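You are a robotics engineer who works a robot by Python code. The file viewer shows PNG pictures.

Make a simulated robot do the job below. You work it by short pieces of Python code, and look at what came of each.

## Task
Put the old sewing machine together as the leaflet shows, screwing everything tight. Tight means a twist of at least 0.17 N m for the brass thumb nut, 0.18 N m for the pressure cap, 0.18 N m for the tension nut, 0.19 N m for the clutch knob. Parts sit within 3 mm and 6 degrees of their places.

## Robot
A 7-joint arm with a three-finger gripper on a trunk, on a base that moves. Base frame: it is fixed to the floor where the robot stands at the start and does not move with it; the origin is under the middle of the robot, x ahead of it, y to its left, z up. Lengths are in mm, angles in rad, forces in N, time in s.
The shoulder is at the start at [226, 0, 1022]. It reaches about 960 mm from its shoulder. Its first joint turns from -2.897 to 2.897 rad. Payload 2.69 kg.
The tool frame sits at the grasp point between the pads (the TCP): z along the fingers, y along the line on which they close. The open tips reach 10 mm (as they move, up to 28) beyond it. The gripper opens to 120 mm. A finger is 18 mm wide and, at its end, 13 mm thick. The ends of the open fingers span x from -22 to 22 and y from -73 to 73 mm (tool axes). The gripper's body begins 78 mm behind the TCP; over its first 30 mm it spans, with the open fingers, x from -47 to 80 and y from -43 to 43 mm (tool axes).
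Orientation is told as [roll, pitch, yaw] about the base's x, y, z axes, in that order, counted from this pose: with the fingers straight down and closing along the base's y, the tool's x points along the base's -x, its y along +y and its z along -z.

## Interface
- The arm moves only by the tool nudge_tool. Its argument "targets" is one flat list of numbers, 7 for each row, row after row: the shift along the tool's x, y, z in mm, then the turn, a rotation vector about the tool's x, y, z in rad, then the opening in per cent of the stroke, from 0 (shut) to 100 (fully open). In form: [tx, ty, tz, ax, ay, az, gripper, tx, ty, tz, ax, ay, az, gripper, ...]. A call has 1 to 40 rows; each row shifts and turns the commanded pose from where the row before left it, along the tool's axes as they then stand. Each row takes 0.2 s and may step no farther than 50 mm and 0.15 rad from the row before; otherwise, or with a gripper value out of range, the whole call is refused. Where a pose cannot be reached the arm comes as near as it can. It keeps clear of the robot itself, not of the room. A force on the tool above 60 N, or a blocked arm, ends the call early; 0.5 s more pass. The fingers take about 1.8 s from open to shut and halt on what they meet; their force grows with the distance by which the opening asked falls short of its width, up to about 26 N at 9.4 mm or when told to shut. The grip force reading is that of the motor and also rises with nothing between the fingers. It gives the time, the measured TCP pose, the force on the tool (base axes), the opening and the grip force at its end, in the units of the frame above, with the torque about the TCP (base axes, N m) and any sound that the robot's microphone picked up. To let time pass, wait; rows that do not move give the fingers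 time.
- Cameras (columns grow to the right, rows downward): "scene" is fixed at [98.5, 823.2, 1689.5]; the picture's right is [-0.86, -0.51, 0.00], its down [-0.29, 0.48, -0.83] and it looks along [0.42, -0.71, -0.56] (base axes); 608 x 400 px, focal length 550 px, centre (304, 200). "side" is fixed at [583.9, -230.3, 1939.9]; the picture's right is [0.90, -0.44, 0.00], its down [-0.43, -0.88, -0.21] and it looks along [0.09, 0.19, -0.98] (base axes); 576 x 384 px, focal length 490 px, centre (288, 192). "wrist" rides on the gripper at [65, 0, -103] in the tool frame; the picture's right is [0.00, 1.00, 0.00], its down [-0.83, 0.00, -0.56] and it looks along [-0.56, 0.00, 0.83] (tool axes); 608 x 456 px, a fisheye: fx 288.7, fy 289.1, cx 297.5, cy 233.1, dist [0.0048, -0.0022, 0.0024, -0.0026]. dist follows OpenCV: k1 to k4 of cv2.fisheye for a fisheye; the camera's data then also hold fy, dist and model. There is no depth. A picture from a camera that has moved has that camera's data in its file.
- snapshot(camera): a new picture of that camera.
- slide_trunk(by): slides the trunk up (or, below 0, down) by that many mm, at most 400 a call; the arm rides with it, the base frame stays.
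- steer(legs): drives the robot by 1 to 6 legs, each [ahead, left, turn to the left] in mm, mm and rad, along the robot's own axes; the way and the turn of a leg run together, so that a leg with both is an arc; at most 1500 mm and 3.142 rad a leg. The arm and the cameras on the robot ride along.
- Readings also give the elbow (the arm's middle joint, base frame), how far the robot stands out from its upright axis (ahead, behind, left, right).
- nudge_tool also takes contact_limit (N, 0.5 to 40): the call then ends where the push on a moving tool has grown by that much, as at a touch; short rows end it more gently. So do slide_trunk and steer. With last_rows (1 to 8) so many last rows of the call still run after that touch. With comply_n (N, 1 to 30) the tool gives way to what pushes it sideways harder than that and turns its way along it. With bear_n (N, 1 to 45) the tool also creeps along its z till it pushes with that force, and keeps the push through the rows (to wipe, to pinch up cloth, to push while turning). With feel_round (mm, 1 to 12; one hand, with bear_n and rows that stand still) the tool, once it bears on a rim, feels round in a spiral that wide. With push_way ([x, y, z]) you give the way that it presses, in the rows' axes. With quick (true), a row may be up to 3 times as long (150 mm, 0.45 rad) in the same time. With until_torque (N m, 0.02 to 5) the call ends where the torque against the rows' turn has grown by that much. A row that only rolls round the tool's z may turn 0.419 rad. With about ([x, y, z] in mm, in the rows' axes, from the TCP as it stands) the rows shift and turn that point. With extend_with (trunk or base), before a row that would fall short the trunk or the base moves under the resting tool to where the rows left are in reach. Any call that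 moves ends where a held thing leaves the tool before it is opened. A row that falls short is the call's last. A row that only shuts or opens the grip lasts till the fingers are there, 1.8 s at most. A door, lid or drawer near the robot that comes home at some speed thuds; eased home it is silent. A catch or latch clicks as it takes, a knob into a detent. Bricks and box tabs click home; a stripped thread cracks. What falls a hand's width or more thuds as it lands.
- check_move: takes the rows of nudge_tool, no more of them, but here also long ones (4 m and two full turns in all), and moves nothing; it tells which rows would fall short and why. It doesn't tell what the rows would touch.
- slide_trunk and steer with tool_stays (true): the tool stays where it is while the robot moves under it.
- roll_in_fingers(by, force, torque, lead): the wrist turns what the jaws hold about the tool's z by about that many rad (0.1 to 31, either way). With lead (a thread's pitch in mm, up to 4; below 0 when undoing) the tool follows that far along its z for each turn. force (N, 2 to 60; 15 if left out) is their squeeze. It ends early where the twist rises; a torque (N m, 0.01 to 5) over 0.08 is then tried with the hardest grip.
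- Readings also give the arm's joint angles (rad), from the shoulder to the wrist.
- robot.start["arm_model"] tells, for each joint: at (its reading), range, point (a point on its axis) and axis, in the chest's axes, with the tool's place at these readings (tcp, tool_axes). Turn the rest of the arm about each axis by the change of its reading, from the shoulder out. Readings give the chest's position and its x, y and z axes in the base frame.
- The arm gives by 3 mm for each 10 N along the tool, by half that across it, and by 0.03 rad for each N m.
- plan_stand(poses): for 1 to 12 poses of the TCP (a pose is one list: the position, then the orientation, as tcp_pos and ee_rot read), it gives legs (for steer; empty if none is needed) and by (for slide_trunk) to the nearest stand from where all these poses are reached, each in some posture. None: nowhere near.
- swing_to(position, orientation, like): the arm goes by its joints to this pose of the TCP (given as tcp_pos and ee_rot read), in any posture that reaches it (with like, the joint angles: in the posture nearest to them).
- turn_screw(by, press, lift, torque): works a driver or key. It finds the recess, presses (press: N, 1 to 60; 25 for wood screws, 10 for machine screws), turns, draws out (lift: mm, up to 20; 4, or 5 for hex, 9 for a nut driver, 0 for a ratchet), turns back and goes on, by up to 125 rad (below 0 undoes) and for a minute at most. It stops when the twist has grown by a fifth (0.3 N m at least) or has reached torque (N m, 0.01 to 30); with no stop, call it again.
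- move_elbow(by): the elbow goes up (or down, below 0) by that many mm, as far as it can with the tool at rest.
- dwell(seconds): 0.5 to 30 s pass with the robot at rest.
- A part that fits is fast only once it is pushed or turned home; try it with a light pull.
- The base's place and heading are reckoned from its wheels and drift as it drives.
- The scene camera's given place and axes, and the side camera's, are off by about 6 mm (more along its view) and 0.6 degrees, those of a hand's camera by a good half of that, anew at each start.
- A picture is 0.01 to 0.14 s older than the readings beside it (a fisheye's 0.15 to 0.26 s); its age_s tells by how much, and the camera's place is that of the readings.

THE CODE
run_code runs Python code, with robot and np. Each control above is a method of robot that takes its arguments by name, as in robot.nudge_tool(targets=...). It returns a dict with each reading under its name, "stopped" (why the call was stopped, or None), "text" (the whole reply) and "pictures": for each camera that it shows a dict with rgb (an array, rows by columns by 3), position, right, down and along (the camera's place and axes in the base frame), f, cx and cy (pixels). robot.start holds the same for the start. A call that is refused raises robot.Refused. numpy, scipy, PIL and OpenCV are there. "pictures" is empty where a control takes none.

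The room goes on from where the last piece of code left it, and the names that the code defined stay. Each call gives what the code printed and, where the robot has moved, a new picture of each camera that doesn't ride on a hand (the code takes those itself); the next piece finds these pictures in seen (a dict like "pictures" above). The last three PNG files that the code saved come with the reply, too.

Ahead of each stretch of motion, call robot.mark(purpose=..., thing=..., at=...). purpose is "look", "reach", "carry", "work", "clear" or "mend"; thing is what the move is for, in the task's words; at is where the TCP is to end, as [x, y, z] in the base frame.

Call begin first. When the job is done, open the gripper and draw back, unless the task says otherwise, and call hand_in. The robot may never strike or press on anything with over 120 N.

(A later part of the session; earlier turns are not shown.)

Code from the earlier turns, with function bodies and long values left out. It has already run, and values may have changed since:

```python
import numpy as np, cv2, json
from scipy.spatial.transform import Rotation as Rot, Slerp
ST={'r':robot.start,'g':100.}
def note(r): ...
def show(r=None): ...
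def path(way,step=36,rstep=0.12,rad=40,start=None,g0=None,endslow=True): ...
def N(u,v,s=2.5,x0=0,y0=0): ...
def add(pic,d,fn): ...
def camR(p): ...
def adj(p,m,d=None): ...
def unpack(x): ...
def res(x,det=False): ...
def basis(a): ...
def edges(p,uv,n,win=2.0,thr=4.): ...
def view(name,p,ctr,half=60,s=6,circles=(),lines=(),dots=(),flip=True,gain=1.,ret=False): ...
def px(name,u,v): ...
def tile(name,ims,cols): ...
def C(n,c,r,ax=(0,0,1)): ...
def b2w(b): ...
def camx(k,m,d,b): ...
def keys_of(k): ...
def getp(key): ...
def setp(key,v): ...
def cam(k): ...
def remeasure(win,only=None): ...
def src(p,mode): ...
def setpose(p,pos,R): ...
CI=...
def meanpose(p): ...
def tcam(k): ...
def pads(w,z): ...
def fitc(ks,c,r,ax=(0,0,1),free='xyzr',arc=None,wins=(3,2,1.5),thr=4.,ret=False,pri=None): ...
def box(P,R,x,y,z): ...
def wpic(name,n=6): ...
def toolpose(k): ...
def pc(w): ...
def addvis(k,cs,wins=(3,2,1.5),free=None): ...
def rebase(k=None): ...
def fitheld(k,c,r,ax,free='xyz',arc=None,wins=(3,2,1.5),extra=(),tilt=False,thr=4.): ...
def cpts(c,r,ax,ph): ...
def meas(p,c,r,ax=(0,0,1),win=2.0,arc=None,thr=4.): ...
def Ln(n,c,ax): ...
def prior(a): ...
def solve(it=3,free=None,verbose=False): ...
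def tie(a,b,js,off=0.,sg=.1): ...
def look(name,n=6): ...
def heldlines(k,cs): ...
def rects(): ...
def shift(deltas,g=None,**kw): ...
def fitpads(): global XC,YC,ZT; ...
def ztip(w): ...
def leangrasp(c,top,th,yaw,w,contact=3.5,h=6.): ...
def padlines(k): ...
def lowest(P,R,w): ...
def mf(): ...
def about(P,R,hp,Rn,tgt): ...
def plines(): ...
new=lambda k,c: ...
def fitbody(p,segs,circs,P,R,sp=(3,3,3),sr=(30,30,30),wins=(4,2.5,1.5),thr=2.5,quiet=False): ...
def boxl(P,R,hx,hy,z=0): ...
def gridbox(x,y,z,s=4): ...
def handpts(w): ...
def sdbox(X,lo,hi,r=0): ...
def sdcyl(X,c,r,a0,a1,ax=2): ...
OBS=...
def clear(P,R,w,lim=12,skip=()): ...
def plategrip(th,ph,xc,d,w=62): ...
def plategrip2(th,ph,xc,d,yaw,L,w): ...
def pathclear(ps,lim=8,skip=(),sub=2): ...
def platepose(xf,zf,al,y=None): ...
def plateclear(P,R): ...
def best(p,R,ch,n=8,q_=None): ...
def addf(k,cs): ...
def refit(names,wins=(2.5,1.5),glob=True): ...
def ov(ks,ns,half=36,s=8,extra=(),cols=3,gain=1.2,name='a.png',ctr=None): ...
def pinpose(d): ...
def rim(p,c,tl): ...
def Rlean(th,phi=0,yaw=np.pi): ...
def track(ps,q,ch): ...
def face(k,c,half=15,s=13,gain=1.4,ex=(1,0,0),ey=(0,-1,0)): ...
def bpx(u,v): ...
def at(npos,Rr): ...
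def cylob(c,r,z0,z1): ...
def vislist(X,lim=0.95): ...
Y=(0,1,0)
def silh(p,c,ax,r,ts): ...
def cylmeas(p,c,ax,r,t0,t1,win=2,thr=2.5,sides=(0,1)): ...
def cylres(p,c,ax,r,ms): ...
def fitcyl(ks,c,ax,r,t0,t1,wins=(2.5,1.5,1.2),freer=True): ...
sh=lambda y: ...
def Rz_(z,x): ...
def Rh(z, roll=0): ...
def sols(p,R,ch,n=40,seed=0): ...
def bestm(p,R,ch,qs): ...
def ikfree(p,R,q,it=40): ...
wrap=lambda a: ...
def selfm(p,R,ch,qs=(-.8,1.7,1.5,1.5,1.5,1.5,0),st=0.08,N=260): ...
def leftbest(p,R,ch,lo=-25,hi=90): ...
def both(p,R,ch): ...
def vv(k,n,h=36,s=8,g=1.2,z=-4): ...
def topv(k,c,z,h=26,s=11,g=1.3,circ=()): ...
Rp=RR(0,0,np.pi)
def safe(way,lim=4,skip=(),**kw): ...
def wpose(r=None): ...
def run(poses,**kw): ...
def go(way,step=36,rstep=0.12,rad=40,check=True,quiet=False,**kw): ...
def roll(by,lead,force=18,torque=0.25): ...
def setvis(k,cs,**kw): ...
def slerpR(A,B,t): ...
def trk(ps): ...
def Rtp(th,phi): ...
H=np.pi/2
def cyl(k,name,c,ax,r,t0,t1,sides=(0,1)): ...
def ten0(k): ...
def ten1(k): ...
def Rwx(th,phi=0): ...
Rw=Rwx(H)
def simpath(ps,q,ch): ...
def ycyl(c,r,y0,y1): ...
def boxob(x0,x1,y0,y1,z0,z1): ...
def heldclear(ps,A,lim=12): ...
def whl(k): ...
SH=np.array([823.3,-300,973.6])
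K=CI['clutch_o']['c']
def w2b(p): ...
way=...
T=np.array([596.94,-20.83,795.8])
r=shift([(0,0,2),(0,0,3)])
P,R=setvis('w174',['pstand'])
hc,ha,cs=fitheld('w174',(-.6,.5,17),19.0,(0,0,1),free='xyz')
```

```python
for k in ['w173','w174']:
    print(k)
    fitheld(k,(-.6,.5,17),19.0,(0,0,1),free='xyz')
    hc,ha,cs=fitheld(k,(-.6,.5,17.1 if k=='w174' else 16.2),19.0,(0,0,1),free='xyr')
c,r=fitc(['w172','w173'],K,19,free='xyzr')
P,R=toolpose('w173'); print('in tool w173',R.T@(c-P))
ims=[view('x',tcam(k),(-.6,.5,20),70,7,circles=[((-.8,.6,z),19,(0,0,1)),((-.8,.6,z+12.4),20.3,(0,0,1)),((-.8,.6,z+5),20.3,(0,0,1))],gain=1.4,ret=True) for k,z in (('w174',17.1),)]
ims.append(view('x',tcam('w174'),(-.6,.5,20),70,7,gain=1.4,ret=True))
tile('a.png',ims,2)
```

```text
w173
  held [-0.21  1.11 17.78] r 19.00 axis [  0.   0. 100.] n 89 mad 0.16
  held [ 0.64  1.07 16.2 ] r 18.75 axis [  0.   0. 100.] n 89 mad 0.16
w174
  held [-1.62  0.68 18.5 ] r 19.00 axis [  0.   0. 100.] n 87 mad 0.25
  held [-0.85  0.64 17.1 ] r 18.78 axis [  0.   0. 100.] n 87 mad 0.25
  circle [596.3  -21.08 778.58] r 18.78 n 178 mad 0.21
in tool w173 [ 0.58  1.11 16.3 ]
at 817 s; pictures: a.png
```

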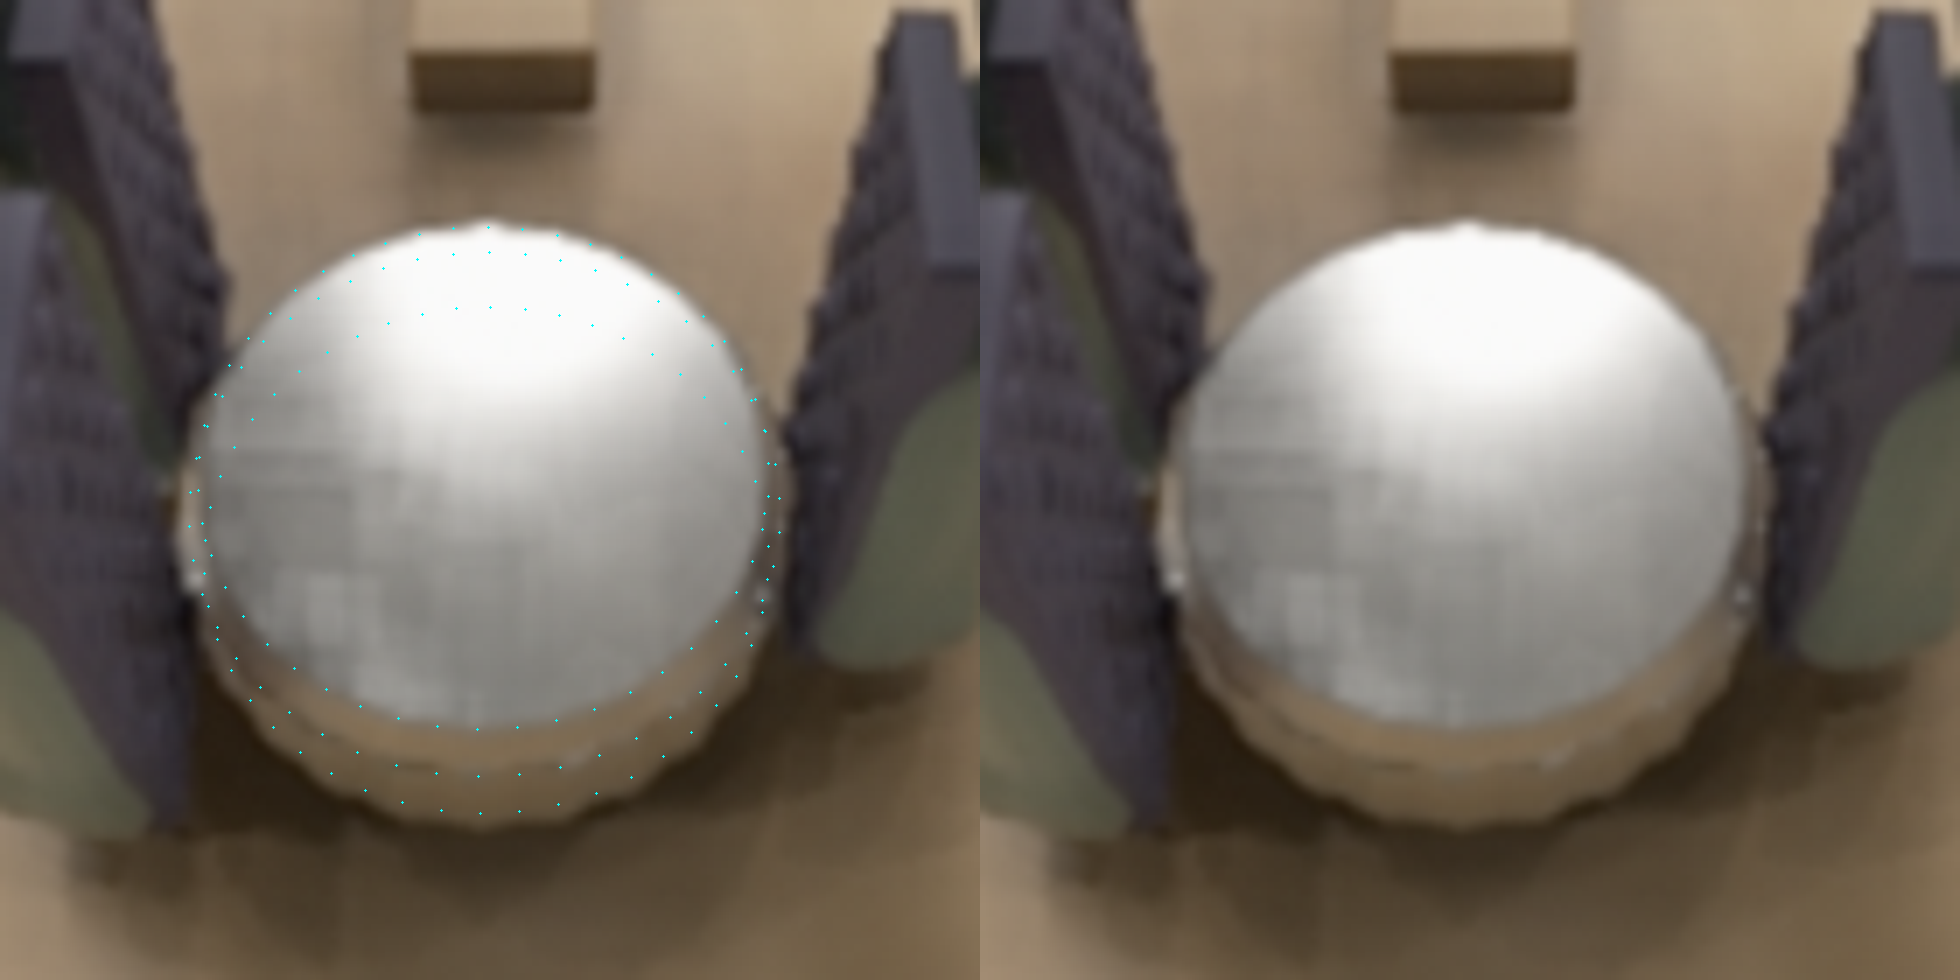

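```python
rebase('w174'); P,R=ST['cmd']
HK=np.array([-.85,.64,29.5])
SH2=np.array([823.6,-300,973.5])
a=np.linspace(0,2*np.pi,16); A=np.array([(HK[0]+21*np.cos(t),HK[1]+21*np.sin(t),z) for t in a for z in (17,29.5)])
T=SH2-Rw@HK+[0,-11,0]; print(T)
way=[(P+[0,0,35],Rp,0),((600,-170,875),Rp,0),((660,-330,908),Rwx(.3*H),0),((760,-384,966),Rwx(.78*H),0),(T+[-3,-22,0],Rw,0),(T,Rw,0)]
ps=path(way,36,.11,45); print(len(ps)); 
ST['g']=34; c=pathclear([(p,R_,34) for p,R_,g in ps],10); ST['g']=0; print(c); print([h for h in heldclear(ps,A) if h[1][0]<25]); trk(ps)
```

```text
[ 824.45 -340.5   974.14]
23
[(0, (3.9, 'f1tip', 'clutch'))]
[(0, (10.3, 'clutch')), (22, (19.7, 'hub'))]
0.000 0.41 [-1.28  1.64  1.62  0.69  1.49  1.59  0.59] [ 318.76 -241.57 1044.77]
0.000 0.39 [-1.33  1.67  1.61  0.82  1.47  1.61  0.51] [ 301.58 -236.12 1057.01]
0.000 0.39 [-1.4   1.69  1.59  1.02  1.46  1.62  0.38] [ 278.29 -229.64 1064.22]
0.000 0.39 [-1.44  1.71  1.57  1.17  1.44  1.62  0.27] [ 262.62 -226.58 1071.04]
0.000 0.38 [-1.47  1.72  1.56  1.3   1.43  1.62  0.17] [ 252.31 -225.36 1077.66]
0.000 0.38 [-1.48  1.74  1.54  1.4   1.41  1.63  0.07] [ 249.28 -225.86 1084.1 ]
0.000 0.38 [-1.47  1.78  1.55  1.53  1.46  1.6  -0.06] [ 252.24 -229.38 1098.87]
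0.000 0.34 [-1.43  1.83  1.57  1.63  1.5   1.6  -0.19] [ 265.22 -235.9  1113.69]
0.000 0.29 [-1.37  1.87  1.58  1.7   1.54  1.61 -0.32] [ 284.16 -245.4  1128.27]
0.000 0.25 [-1.3   1.91  1.61  1.74  1.58  1.64 -0.43] [ 307.77 -258.39 1141.8 ]
0.000 0.21 [-1.21  1.95  1.64  1.76  1.62  1.67 -0.52] [ 332.73 -274.04 1153.07]
0.000 0.18 [-1.13  1.98  1.68  1.75  1.66  1.72 -0.58] [ 356.92 -291.78 1162.43]
0.000 0.16 [-1.04  2.01  1.73  1.73  1.71  1.76 -0.61] [ 378.59 -309.75 1168.92]
0.000 0.14 [-0.96  2.02  1.79  1.69  1.76  1.8  -0.64] [ 399.36 -328.74 1172.86]
0.000 0.13 [-0.87  2.03  1.85  1.65  1.81  1.85 -0.65] [ 419.11 -348.54 1174.33]
0.000 0.11 [-0.78  2.04  1.91  1.6   1.86  1.9  -0.66] [ 437.61 -368.89 1173.48]
0.000 0.07 [-0.7   2.03  1.98  1.55  1.92  1.94 -0.65] [ 454.73 -389.54 1170.49]
0.000 0.03 [-0.62  2.02  2.05  1.48  1.98  1.97 -0.64] [ 470.2  -409.25 1164.63]
0.000 0.03 [-0.54  2.01  2.15  1.41  2.03  1.98 -0.62] [ 484.03 -430.44 1159.18]
0.000 0.03 [-0.47  1.98  2.23  1.31  2.1   1.98 -0.58] [ 497.   -447.5  1146.48]
0.000 0.04 [-0.41  1.94  2.31  1.21  2.18  1.97 -0.55] [ 509.07 -463.39 1129.68]
0.000 0.06 [-0.39  1.92  2.35  1.14  2.22  1.95 -0.52] [ 513.08 -466.72 1120.47]
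0.000 0.08 [-0.4   1.91  2.36  1.13  2.22  1.93 -0.52] [ 511.77 -462.25 1119.78]
at 817 s; pictures: none, as the robot has not moved
```

```python
del OBS['clutch']
go(way,36,.11,45)
look('w175')
P,R=setvis('w175',whl('w175'))
hc,ha,cs=fitheld('w175',(-.85,.64,17.1),18.78,(0,0,1),free='xy')
print('mouth',P+R@np.array([hc[0],hc[1],29.5]),'axis',R[:,2])
view('a.png',cam('w175'),SH,170,3,circles=[(SH2,3.5,Y),((823.6,-291.3,972.6),15.9,Y)],gain=1.5)
```

```text
t 821.9 tcp [825.0, -334.3, 974.9] rot [-1.571, 0.005, 3.135] F [0.6, 0.1, -1.1] T [-0.01, -0.02, -0.01] w 40.7 gf 25.2 stop None
   q [-0.422, 1.913, 2.325, 1.155, 2.25, 1.944, -0.515] elb [510.0, -459.1, 1119.0] chest [83.7, -575.4, 1020.5]
    ["joints allow a turn about the tool's z of: [3.491, -2.443]"]
   world [ 823.88 -342.96  974.9 ] err [-0.57 -2.46  0.76] [ 0.18 -5.   -8.31]
w175 d [-0.53  0.99  0.28  0.76  1.54  1.11] [('Lback', 40, 0.13), ('Lfront', 39, 0.04), ('Lright', 40, 0.11)]
  tool [ 822.44 -341.79  975.72] rot err [ 0.72 -3.89 -4.28]
  held [-1.17  0.17 17.1 ] r 18.78 axis [  0.   0. 100.] n 63 mad 0.29
mouth [ 821.39 -312.29  975.57] axis [0. 1. 0.]
at 822 s; pictures: scene, side, a.png
```

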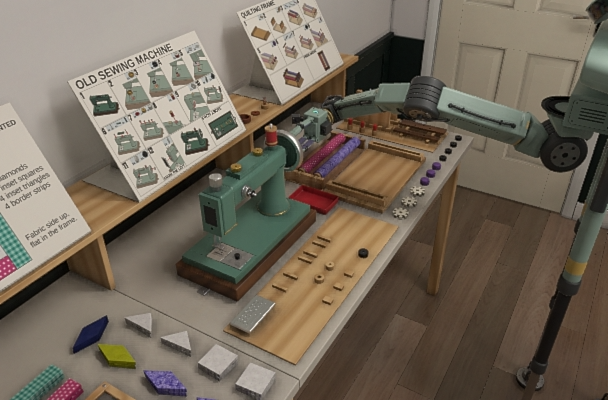

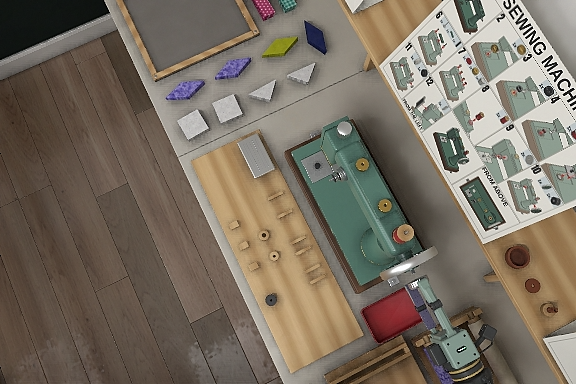

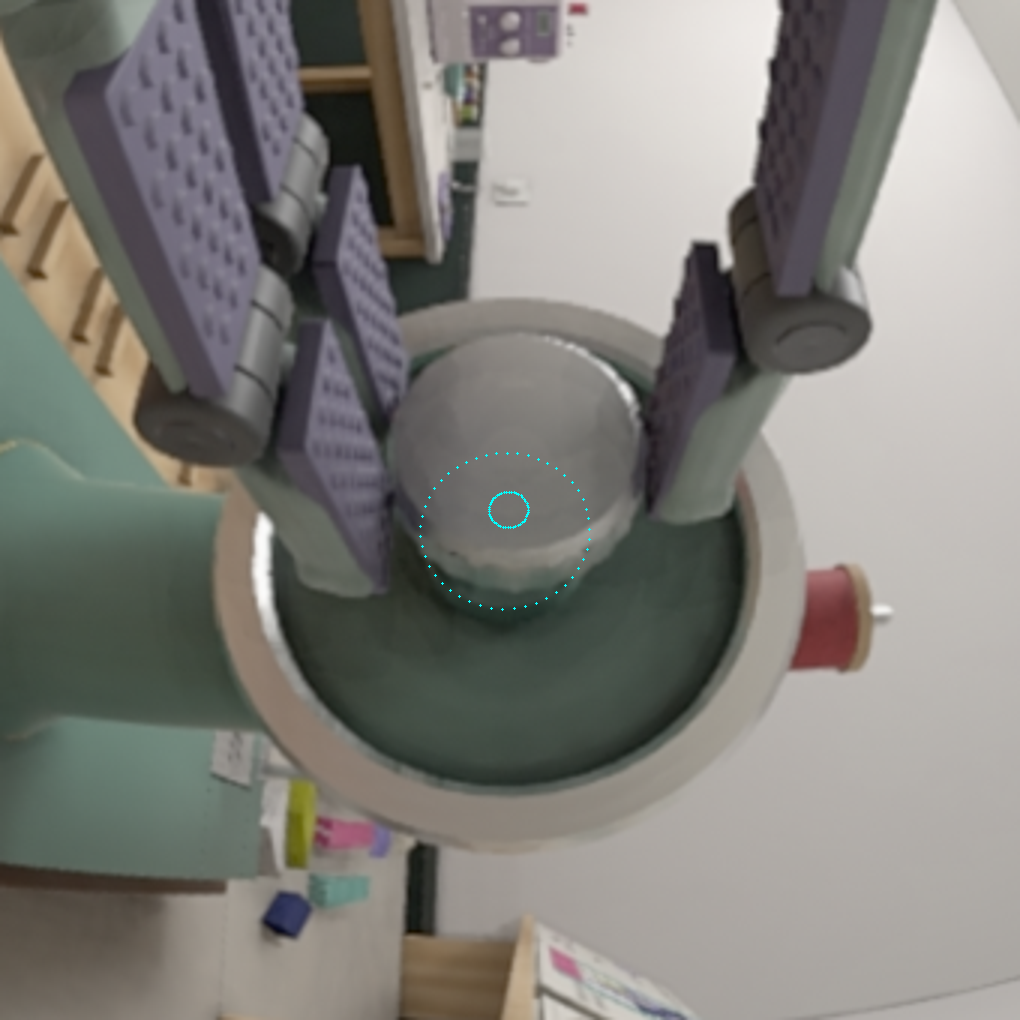

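```python
c1,r1=fitc(['w171','w170'],(823.6,-282,972.6),48,Y,free='xyzr',wins=(4,3,2,1.5),thr=8)
C('wrim',c1,r1,Y)
c2,r2=fitc(['w171'],c1,r1,Y,free='xyz',wins=(2,1.5),thr=8)
C('wrim',c2,r1,Y)
P,R=setvis('w175',whl('w175')+['wrim'])
c3,r3=fitc(['w175'],c2,r1,Y,free='xyz',wins=(2,1.5),thr=8)
hc,ha,cs=fitheld('w175',(-.85,.64,17.1),18.78,(0,0,1),free='xy',wins=(1.5,1.2),thr=2)
print('mouth',P+R@np.array([hc[0],hc[1],29.5]),'axis',R[:,2]*100)
ims=[view('x',tcam(k),(-.6,.5,20),60,8,circles=[((-.85,.64,17.1),18.78,(0,0,1)),((-.85,.64,29.5),21.3,(0,0,1))],gain=1.4,ret=True) for k in ('w174','w175')]
tile('a.png',ims,2)
view('b.png',cam('w175'),SH,120,4,circles=[(c2,r1,Y)],gain=1.5)
```

```text
circle [ 823.18 -283.44  972.57] r 47.88 n 143 mad 0.18
  circle [ 823.1  -283.35  972.58] r 47.88 n 71 mad 0.13
w175 d [-0.52  1.09  0.11  0.89  1.94  0.95] [('Lback', 40, 0.13), ('Lfront', 39, 0.04), ('Lright', 40, 0.09), ('wrim', 71, 0.16)]
  tool [ 822.46 -341.68  975.6 ] rot err [ 0.85 -3.48 -4.44]
  circle [ 823.1  -283.35  972.6 ] r 47.88 n 67 mad 0.17
  held [-0.55  0.89 17.1 ] r 18.78 axis [  0.   0. 100.] n 69 mad 0.30
mouth [ 822.04 -312.18  974.73] axis [  0.44 100.     0.09]
at 822 s; pictures: a.png, b.png
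```

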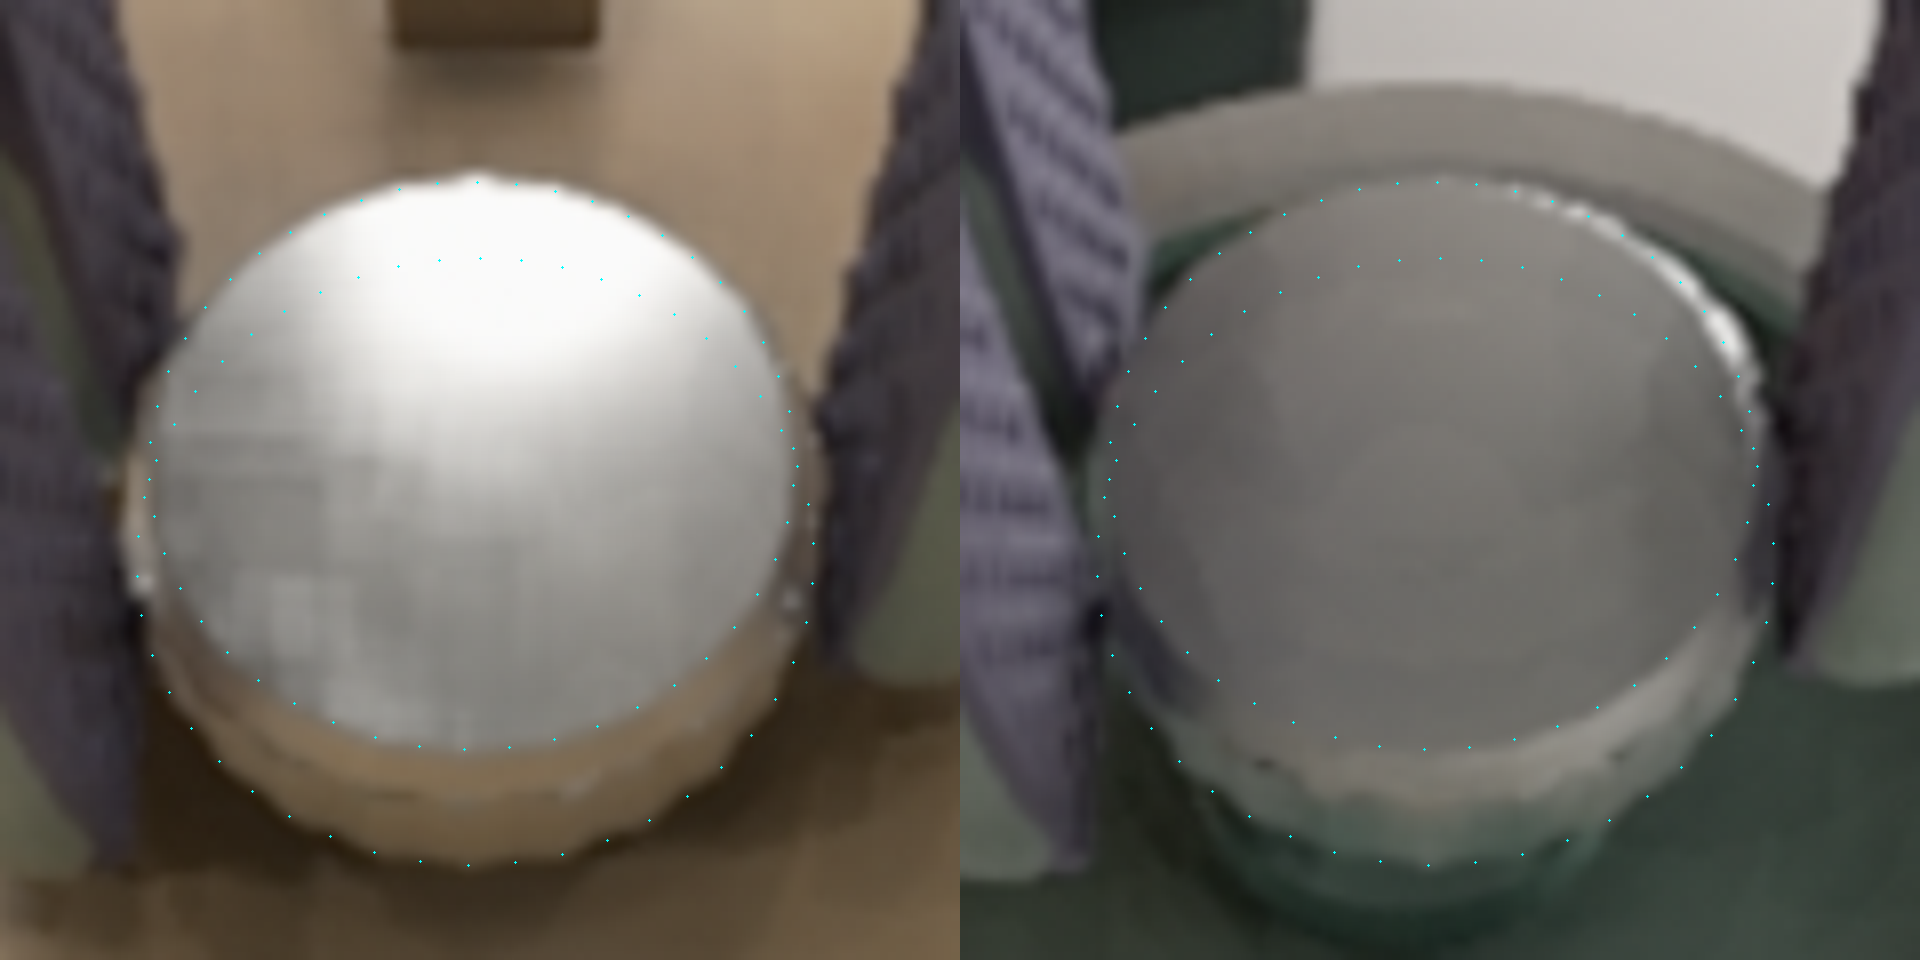

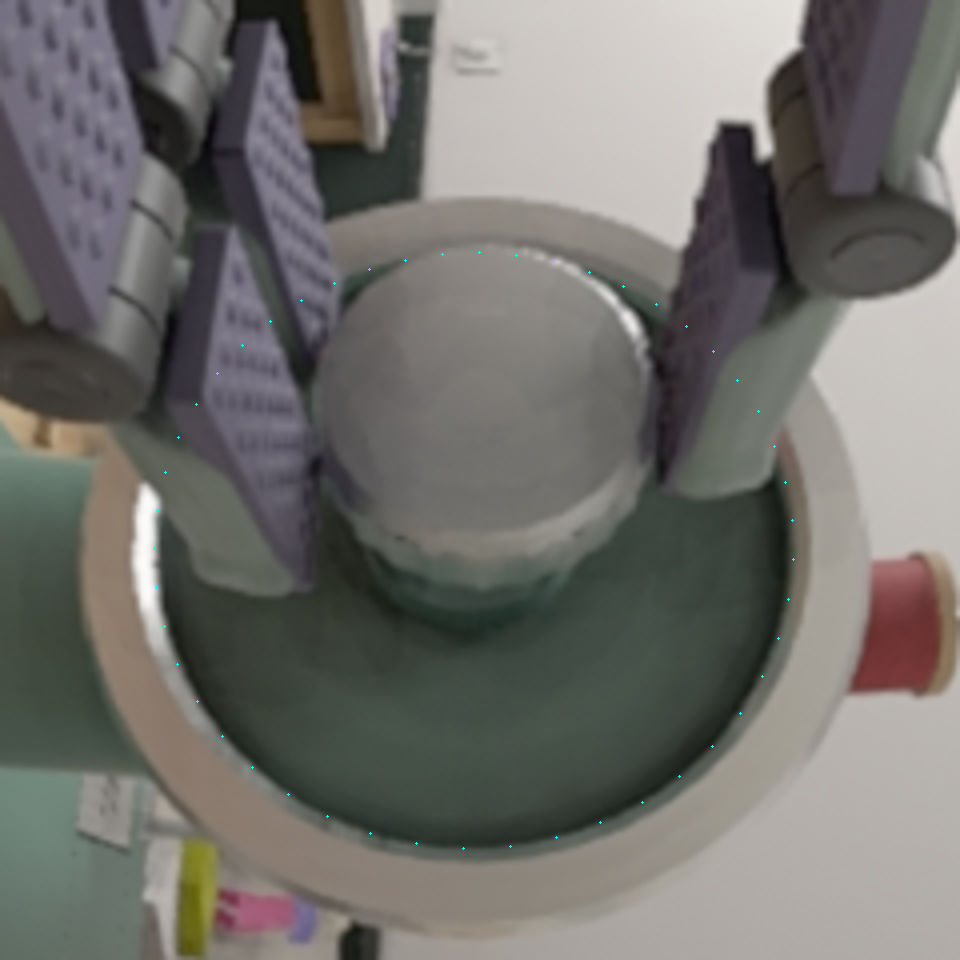

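```python
rebase('w175')
SH2=np.array([823.5,-300,973.5])
T=SH2-Rw@HK+[0,-2.5,0]
go([(T,Rw,0)],step=5,contact_limit=3)
look('w176')
P,R=setvis('w176',whl('w176')+['wrim'])
print('mouth',P+R@HK,'axis',R[:,2]*100); show()
```

```text
t 823.7 tcp [825.4, -324.7, 970.8] rot [-1.576, 0.0, -3.135] F [-0.3, -0.7, -1.7] T [0.0, -0.02, -0.03] w 40.7 gf 25.1 stop None
   q [-0.424, 1.901, 2.337, 1.126, 2.257, 1.93, -0.503] elb [510.2, -455.9, 1113.3] chest [83.7, -575.4, 1020.5]
    ["joints allow a turn about the tool's z of: [3.491, -2.443]"]
   world [ 824.3  -333.36  970.8 ] err [-0.05 -1.36 -3.34] [5.2  0.01 4.88]
w176 d [ 0.12  1.45 -0.18  0.34  1.32  0.67] [('Lback', 40, 0.12), ('Lfront', 36, 0.07), ('Lright', 40, 0.07), ('wrim', 73, 0.14)]
  tool [ 824.52 -331.48  973.08] rot err [2.75 0.05 2.35]
mouth [ 823.6  -301.98  972.52] axis [ -0.23 100.     0.27]
t 824.2 tcp [825.5, -324.7, 972.7] rot [-1.573, 0.001, -3.138] F [-1.3, 0.0, -1.5] T [-0.04, -0.03, -0.03] w 40.7 gf 25.3 stop None
   q [-0.426, 1.902, 2.334, 1.129, 2.255, 1.929, -0.504] elb [509.8, -455.2, 1116.3] chest [83.7, -575.4, 1020.5]
    ['mean force: [-0.13, -0.01, -1.12]']
at 824 s; pictures: scene, side
```

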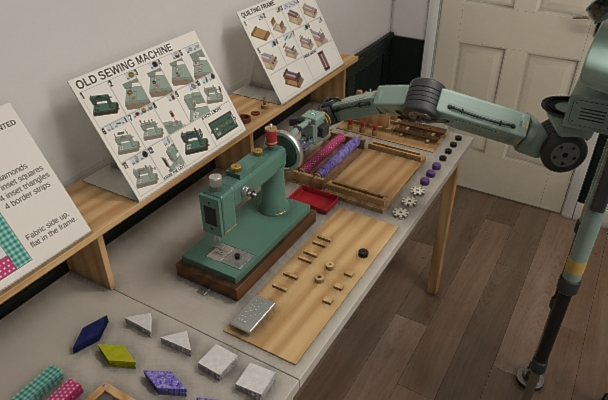

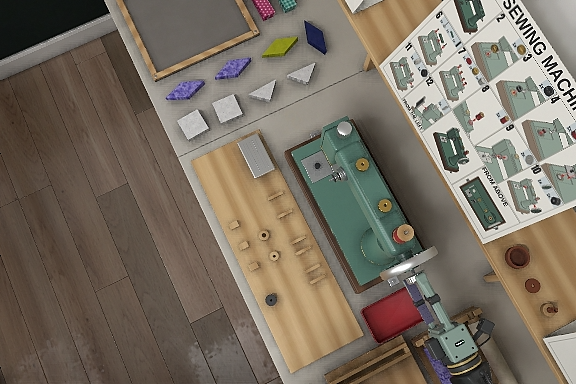

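```python
look('w177')
P,R=setvis('w177',whl('w177')+['wrim'])
print('mouth',P+R@HK,'axis',R[:,2]*100); show()
```

```text
w177 d [ 0.25  1.33 -0.39  0.29  1.28  0.67] [('Lback', 40, 0.11), ('Lfront', 36, 0.11), ('Lright', 40, 0.08), ('wrim', 76, 0.14)]
  tool [ 824.58 -331.59  972.86] rot err [2.7  0.01 2.36]
mouth [ 823.66 -302.09  972.3 ] axis [ -0.24 100.     0.27]
t 824.7 tcp [825.4, -324.7, 972.7] rot [-1.573, 0.001, -3.138] F [-0.2, -0.1, -1.0] T [-0.06, 0.0, -0.02] w 40.7 gf 25.1 stop None
   q [-0.426, 1.902, 2.334, 1.129, 2.255, 1.929, -0.504] elb [509.8, -455.2, 1116.3] chest [83.6, -575.4, 1020.5]
    ['mean force: [0.04, 0.03, -0.97]']
at 825 s; pictures: scene, side
```

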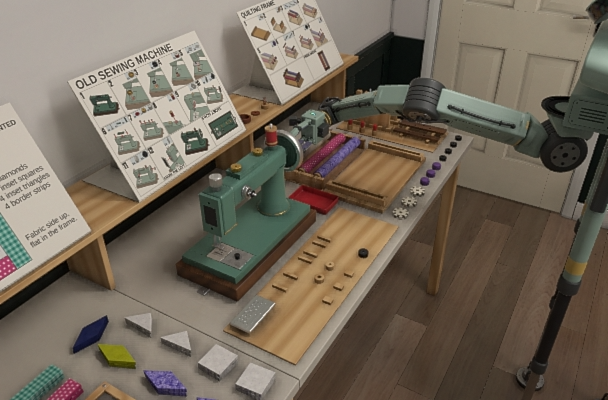

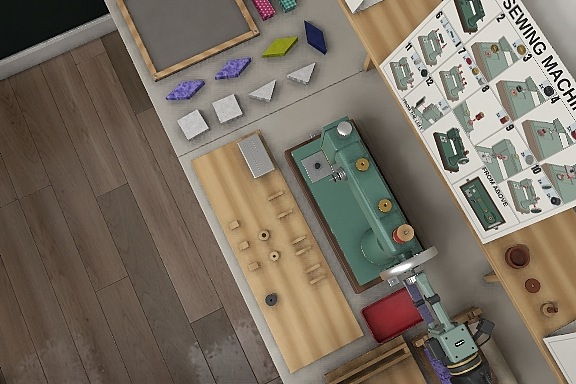

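```python
rebase('w177'); P,R=ST['cmd']
T=SH2-Rw@HK
ps=[(T+[0,y,0],Rw,0) for y in (-1.7,-1.2,-.5,.3,1.2,2.1,3,3.9,4.8,5.6)]
r=run(ps,contact_limit=3); show(r)
look('w178')
P,R=setvis('w178',whl('w178')+['wrim'])
print('mouth',P+R@HK,'axis',R[:,2]*100); show()
```

```text
t 826.8 tcp [825.3, -320.2, 973.0] rot [-1.574, 0.0, -3.138] F [0.2, -0.7, -0.4] T [-0.05, 0.06, 0.04] w 40.7 gf 25.3 stop stopped in row 8: the force on the tool changed by as much as was asked; the commanded pose now lies on the row's line, as far along as the tool got
   q [-0.431, 1.904, 2.335, 1.131, 2.257, 1.923, -0.504] elb [511.2, -451.3, 1115.1] chest [83.6, -575.3, 1020.5]
    ["joints allow a turn about the tool's z of: [3.491, -2.618]", "stopped in row 8: the force on the tool changed by as much as was asked; the commanded pose now lies on the row's line, as far along as the tool got"]
w178 d [ 0.44  0.6  -0.13  0.85  1.37  0.88] [('Lback', 40, 0.16), ('Lfront', 35, 0.07), ('Lright', 40, 0.09), ('wrim', 75, 0.13)]
  tool [ 824.34 -328.02  973.75] rot err [-1.39  0.29  0.89]
mouth [ 823.41 -298.52  973.17] axis [ -0.28 100.     0.18]
t 827.3 tcp [825.3, -320.2, 973.4] rot [-1.572, 0.001, -3.138] F [-0.6, -0.1, -1.1] T [-0.06, 0.0, 0.01] w 40.7 gf 25.2 stop None
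   q [-0.431, 1.906, 2.335, 1.131, 2.255, 1.923, -0.503] elb [510.2, -455.0, 1115.6] chest [83.7, -575.4, 1020.5]
    ['mean force: [-0.28, -0.4, -1.15]']
at 827 s; pictures: scene, side
```

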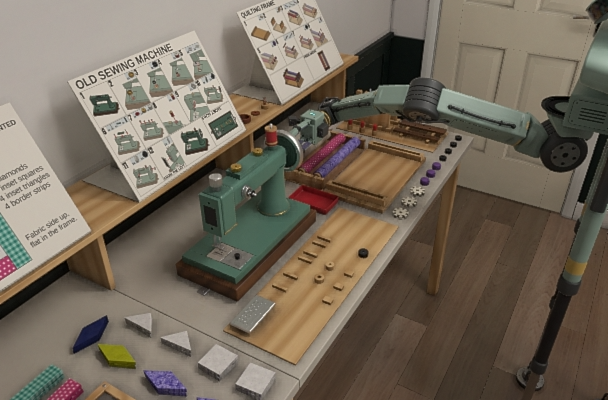

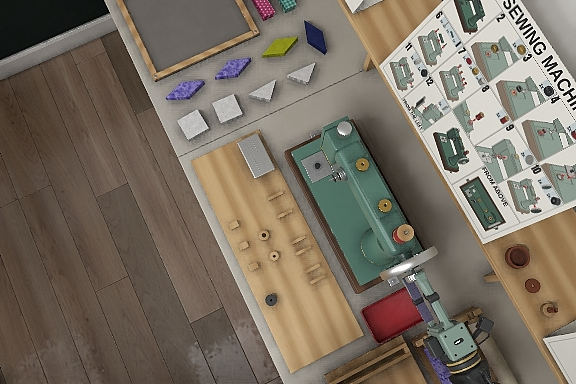

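```python
robot.mark(purpose='work',thing='clutch knob',at=w2b(SH2-Rw@HK+[0,8.5,0]))
r=note(robot.nudge_tool(targets=[0,0,0,0,0,0,0]*6,bear_n=4)); show(r); ST['cmd']=wpose(r)
look('w179')
P,R=setvis('w179',whl('w179')+['wrim'])
print('mouth',P+R@HK,'axis',R[:,2]*100); show()
hc,ha,cs=fitheld('w179',(-.85,.64,17.1),18.78,(0,0,1),free='xy',wins=(1.5,1.2),thr=2)
ims=[view('x',tcam(k),(-.6,.5,20),60,8,circles=[((-.85,.64,17.1),18.78,(0,0,1)),((-.85,.64,29.5),21.3,(0,0,1))],gain=1.4,ret=True) for k in ('w177','w179')]
tile('a.png',ims,2)
```

```text
t 828.7 tcp [825.0, -318.3, 973.6] rot [-1.57, -0.001, -3.138] F [-5.5, -3.2, -2.8] T [-0.03, -0.03, 0.18] w 40.7 gf 25.5 stop None
   q [-0.438, 1.906, 2.334, 1.133, 2.255, 1.918, -0.503] elb [509.9, -454.7, 1115.1] chest [83.5, -575.6, 1020.5]
    ['mean force: [-4.33, -2.06, -3.64]', "joints allow a turn about the tool's z of: [3.491, -2.618]"]
w179 d [ 0.3   1.05 -0.07 -0.37  0.82  0.6 ] [('Lback', 40, 0.12), ('Lfront', 36, 0.04), ('Lright', 40, 0.08), ('wrim', 75, 0.11)]
  tool [ 823.8  -325.43  973.84] rot err [-0.76  0.65  0.67]
mouth [ 822.88 -295.94  973.16] axis [ -0.25 100.    -0.16]
t 829.2 tcp [825.0, -318.3, 973.6] rot [-1.57, -0.001, -3.138] F [-5.9, -4.7, -3.4] T [-0.01, 0.0, 0.14] w 40.7 gf 25.3 stop None
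   q [-0.438, 1.906, 2.334, 1.133, 2.255, 1.918, -0.503] elb [509.9, -454.7, 1115.1] chest [83.5, -575.6, 1020.5]
    ['mean force: [-5.93, -4.08, -3.66]']
  held [-0.68  0.92 17.1 ] r 18.78 axis [  0.   0. 100.] n 68 mad 0.37
at 829 s; pictures: scene, side, a.png
```

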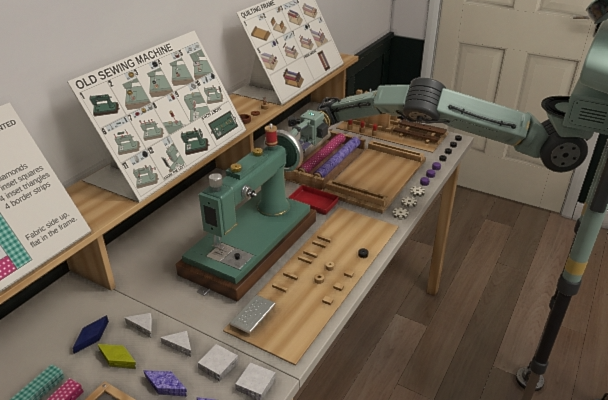

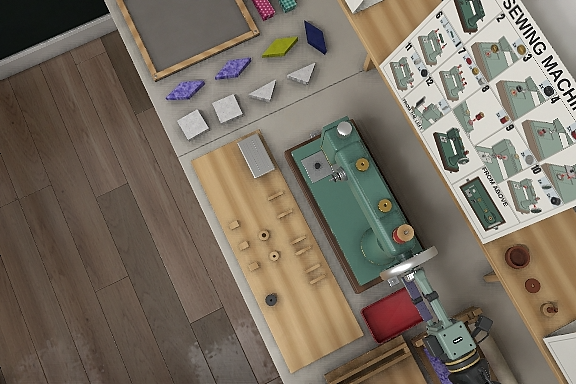

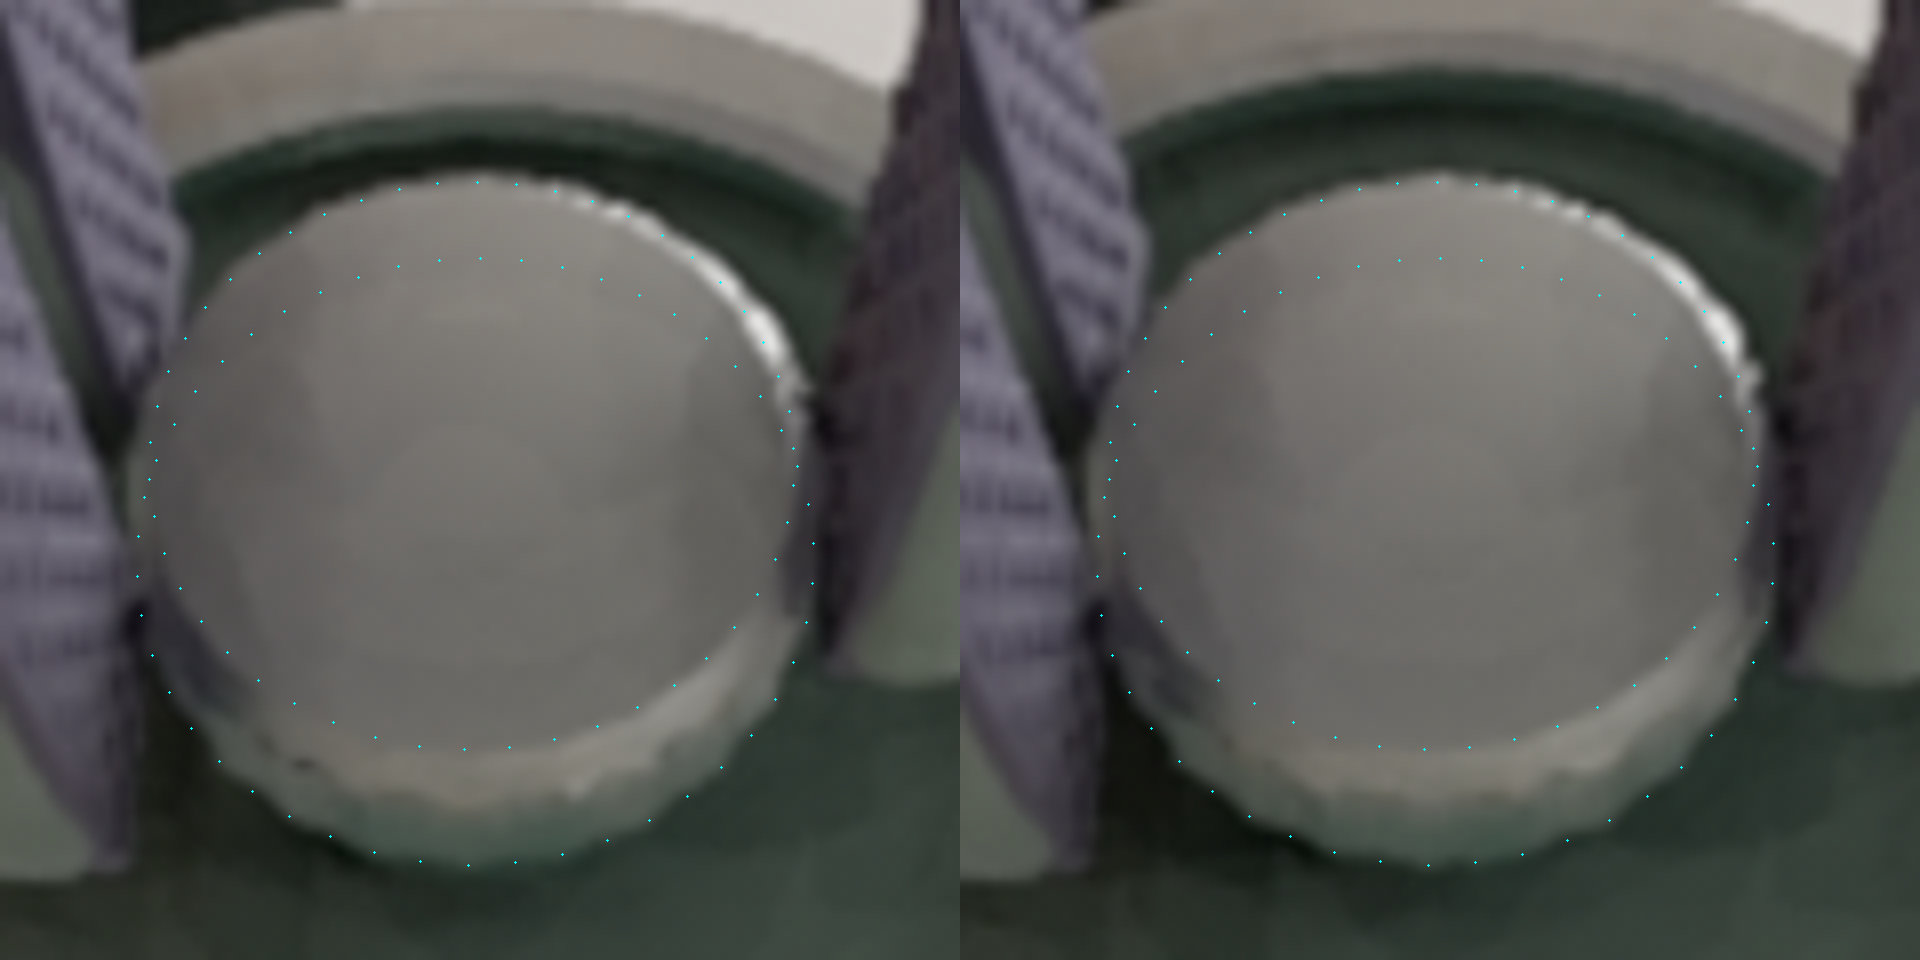

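```python
P,R=toolpose('w179')
for a in np.arange(0,3.5,.4):
    print(round(a,1),clear(P,R@Rot.from_rotvec([0,0,a]).as_matrix(),50,15,skip=('wheel','hub','stub','shaft')))
rows=[-.8,.35,0,0,0,0,0]+[0,0,0,0,0,.15,0]+[0,0,0,0,0,.3,0]*9+[0,0,0,0,0,.15,0]
print(robot.check_move(targets=rows)['text'])
r=note(robot.nudge_tool(targets=rows,bear_n=4,until_torque=0.15)); show(r); ST['cmd']=wpose(r)
look('w180'); show()
view('a.png',cam('w180'),SH,170,3,gain=1.5)
```

```text
0.0 []
0.4 []
0.8 []
1.2 []
1.6 []
2.0 []
2.4 []
2.8 []
3.2 []
every row is in reach
t 832.0 tcp [823.9, -317.2, 972.5] rot [1.568, -0.138, 0.008] F [-6.0, -4.2, -5.6] T [-0.09, -0.03, 0.16] w 40.7 gf 25.0 stop None
   q [-0.332, 1.986, 2.576, 1.133, 2.028, 1.81, 2.428] elb [513.6, -483.8, 1135.5] chest [83.6, -575.6, 1020.5]
    ["joints allow a turn about the tool's z of: [0.524, -5.585]"]
t 832.5 tcp [823.9, -317.2, 972.5] rot [1.568, -0.138, 0.008] F [-6.0, -4.7, -4.6] T [-0.13, -0.01, 0.17] w 40.7 gf 25.8 stop None
   q [-0.332, 1.986, 2.578, 1.131, 2.028, 1.81, 2.429] elb [513.6, -483.8, 1135.5] chest [83.6, -575.6, 1020.5]
    ['mean force: [-6.45, -4.38, -5.35]']
at 833 s; pictures: scene, side, a.png
```

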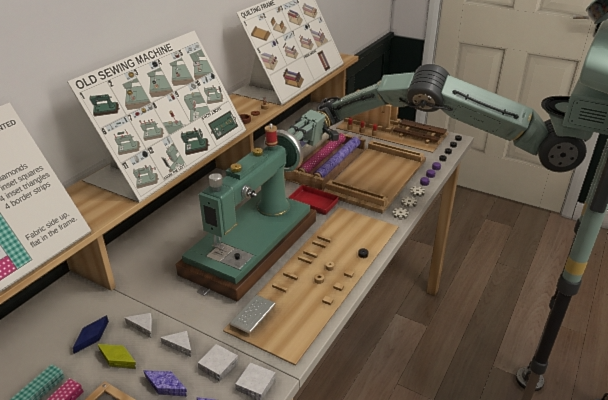

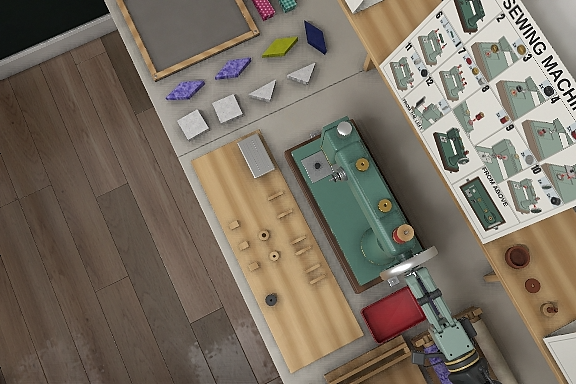

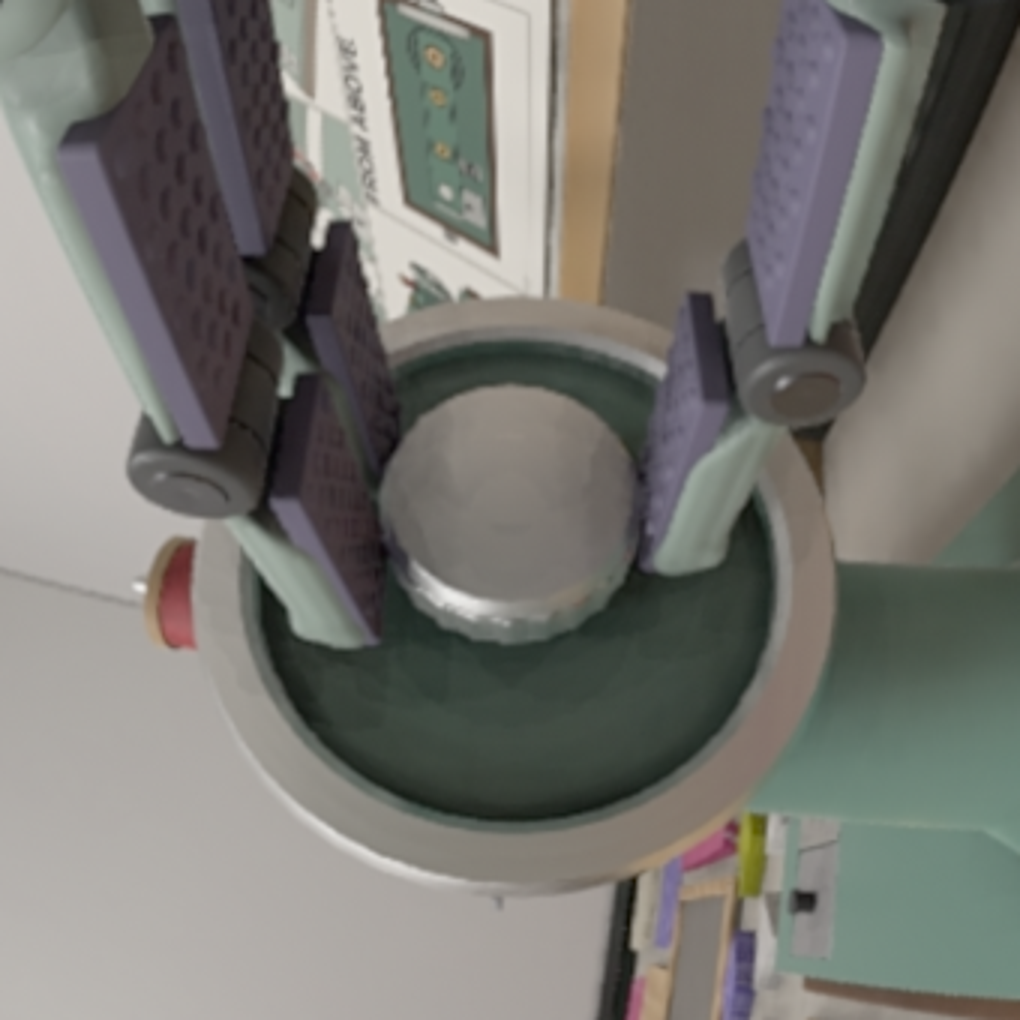

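```python
r=shift([(-.5,-1.2,-.3),(-.5,-1.3,-.35),(0,0,0),(0,0,0),(0,0,0)])
```

```text
t 833.6 tcp [823.8, -317.2, 972.4] rot [1.567, -0.14, 0.005] F [-2.5, 1.6, -4.4] T [-0.14, 0.01, 0.07] w 40.7 gf 25.3 stop None
   q [-0.361, 1.967, 2.513, 1.134, 2.086, 1.84, 2.442] elb [510.4, -476.6, 1134.8] chest [82.5, -575.5, 1022.5]
    ['mean force: [-2.22, 1.03, -3.32]', "joints allow a turn about the tool's z of: [0.524, -5.585]"]
at 834 s; pictures: scene, side
```

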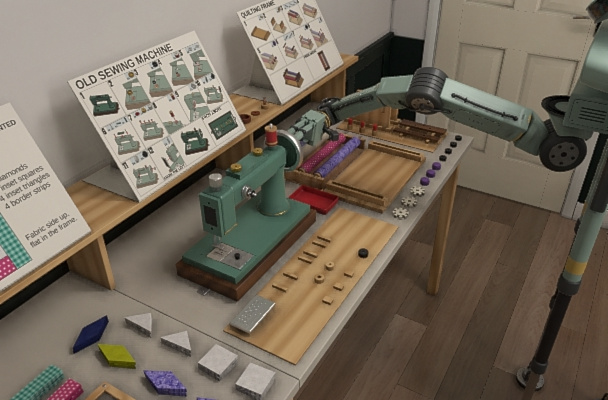

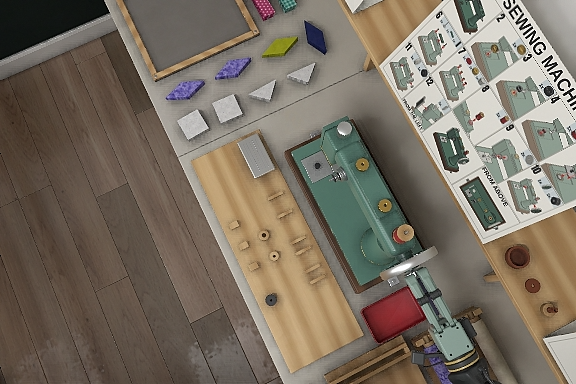

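```python
r=shift([(-.45,-1.4,-.5),(0,0,0),(0,0,0),(0,0,0)])
```

```text
t 834.5 tcp [823.8, -317.2, 972.4] rot [1.567, -0.14, 0.005] F [-1.3, 3.2, -1.2] T [-0.17, 0.04, 0.06] w 40.7 gf 24.8 stop None
   q [-0.375, 1.96, 2.484, 1.136, 2.112, 1.854, 2.45] elb [511.3, -471.5, 1132.6] chest [82.6, -575.4, 1021.2]
    ['mean force: [-1.03, 3.98, -1.38]', "joints allow a turn about the tool's z of: [0.524, -5.585]"]
at 835 s; pictures: scene, side
```

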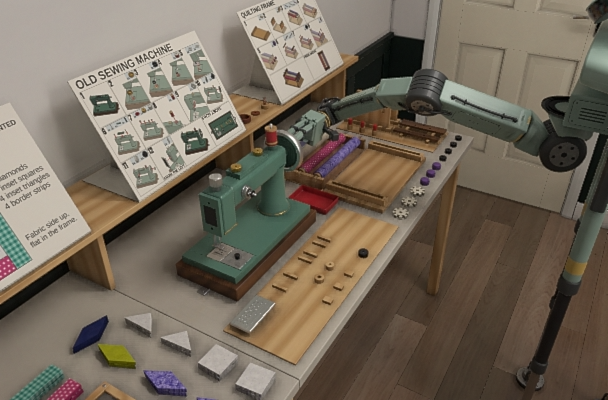

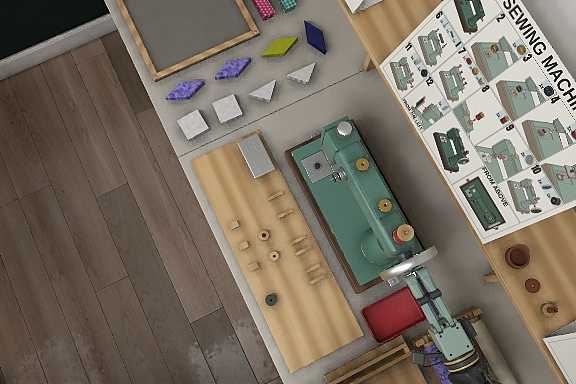

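```python
r=shift([(-.2,1.9,-.1)])
r=roll(28,1.2,force=18,torque=0.27)
```

```text
t 835.0 tcp [823.8, -317.2, 972.4] rot [1.568, -0.139, 0.004] F [-1.7, 1.5, -1.9] T [-0.16, 0.04, 0.03] w 40.7 gf 25.7 stop None
   q [-0.391, 1.944, 2.449, 1.136, 2.145, 1.869, 2.457] elb [508.3, -464.3, 1129.8] chest [83.5, -574.9, 1022.6]
    ["joints allow a turn about the tool's z of: [0.524, -5.585]"]
t 898.6 tcp [824.9, -314.4, 972.3] rot [1.551, -0.982, 0.021] F [-0.4, 0.2, 1.2] T [-0.03, 0.01, 0.0] w 61.9 gf 0.0 stop the twist at the wrist rose to the torque asked for
   q [-0.379, 1.957, 2.48, 1.133, 2.11, 1.848, 1.607] elb [510.1, -468.9, 1133.5] chest [83.4, -575.0, 1022.4]
    ['mean force: [0.15, 0.1, -0.06]', 'fingers rolled: 15.045', 'strokes: 7', 'stopped: the twist at the wrist rose to the torque asked for']
at 899 s; pictures: scene, side
```

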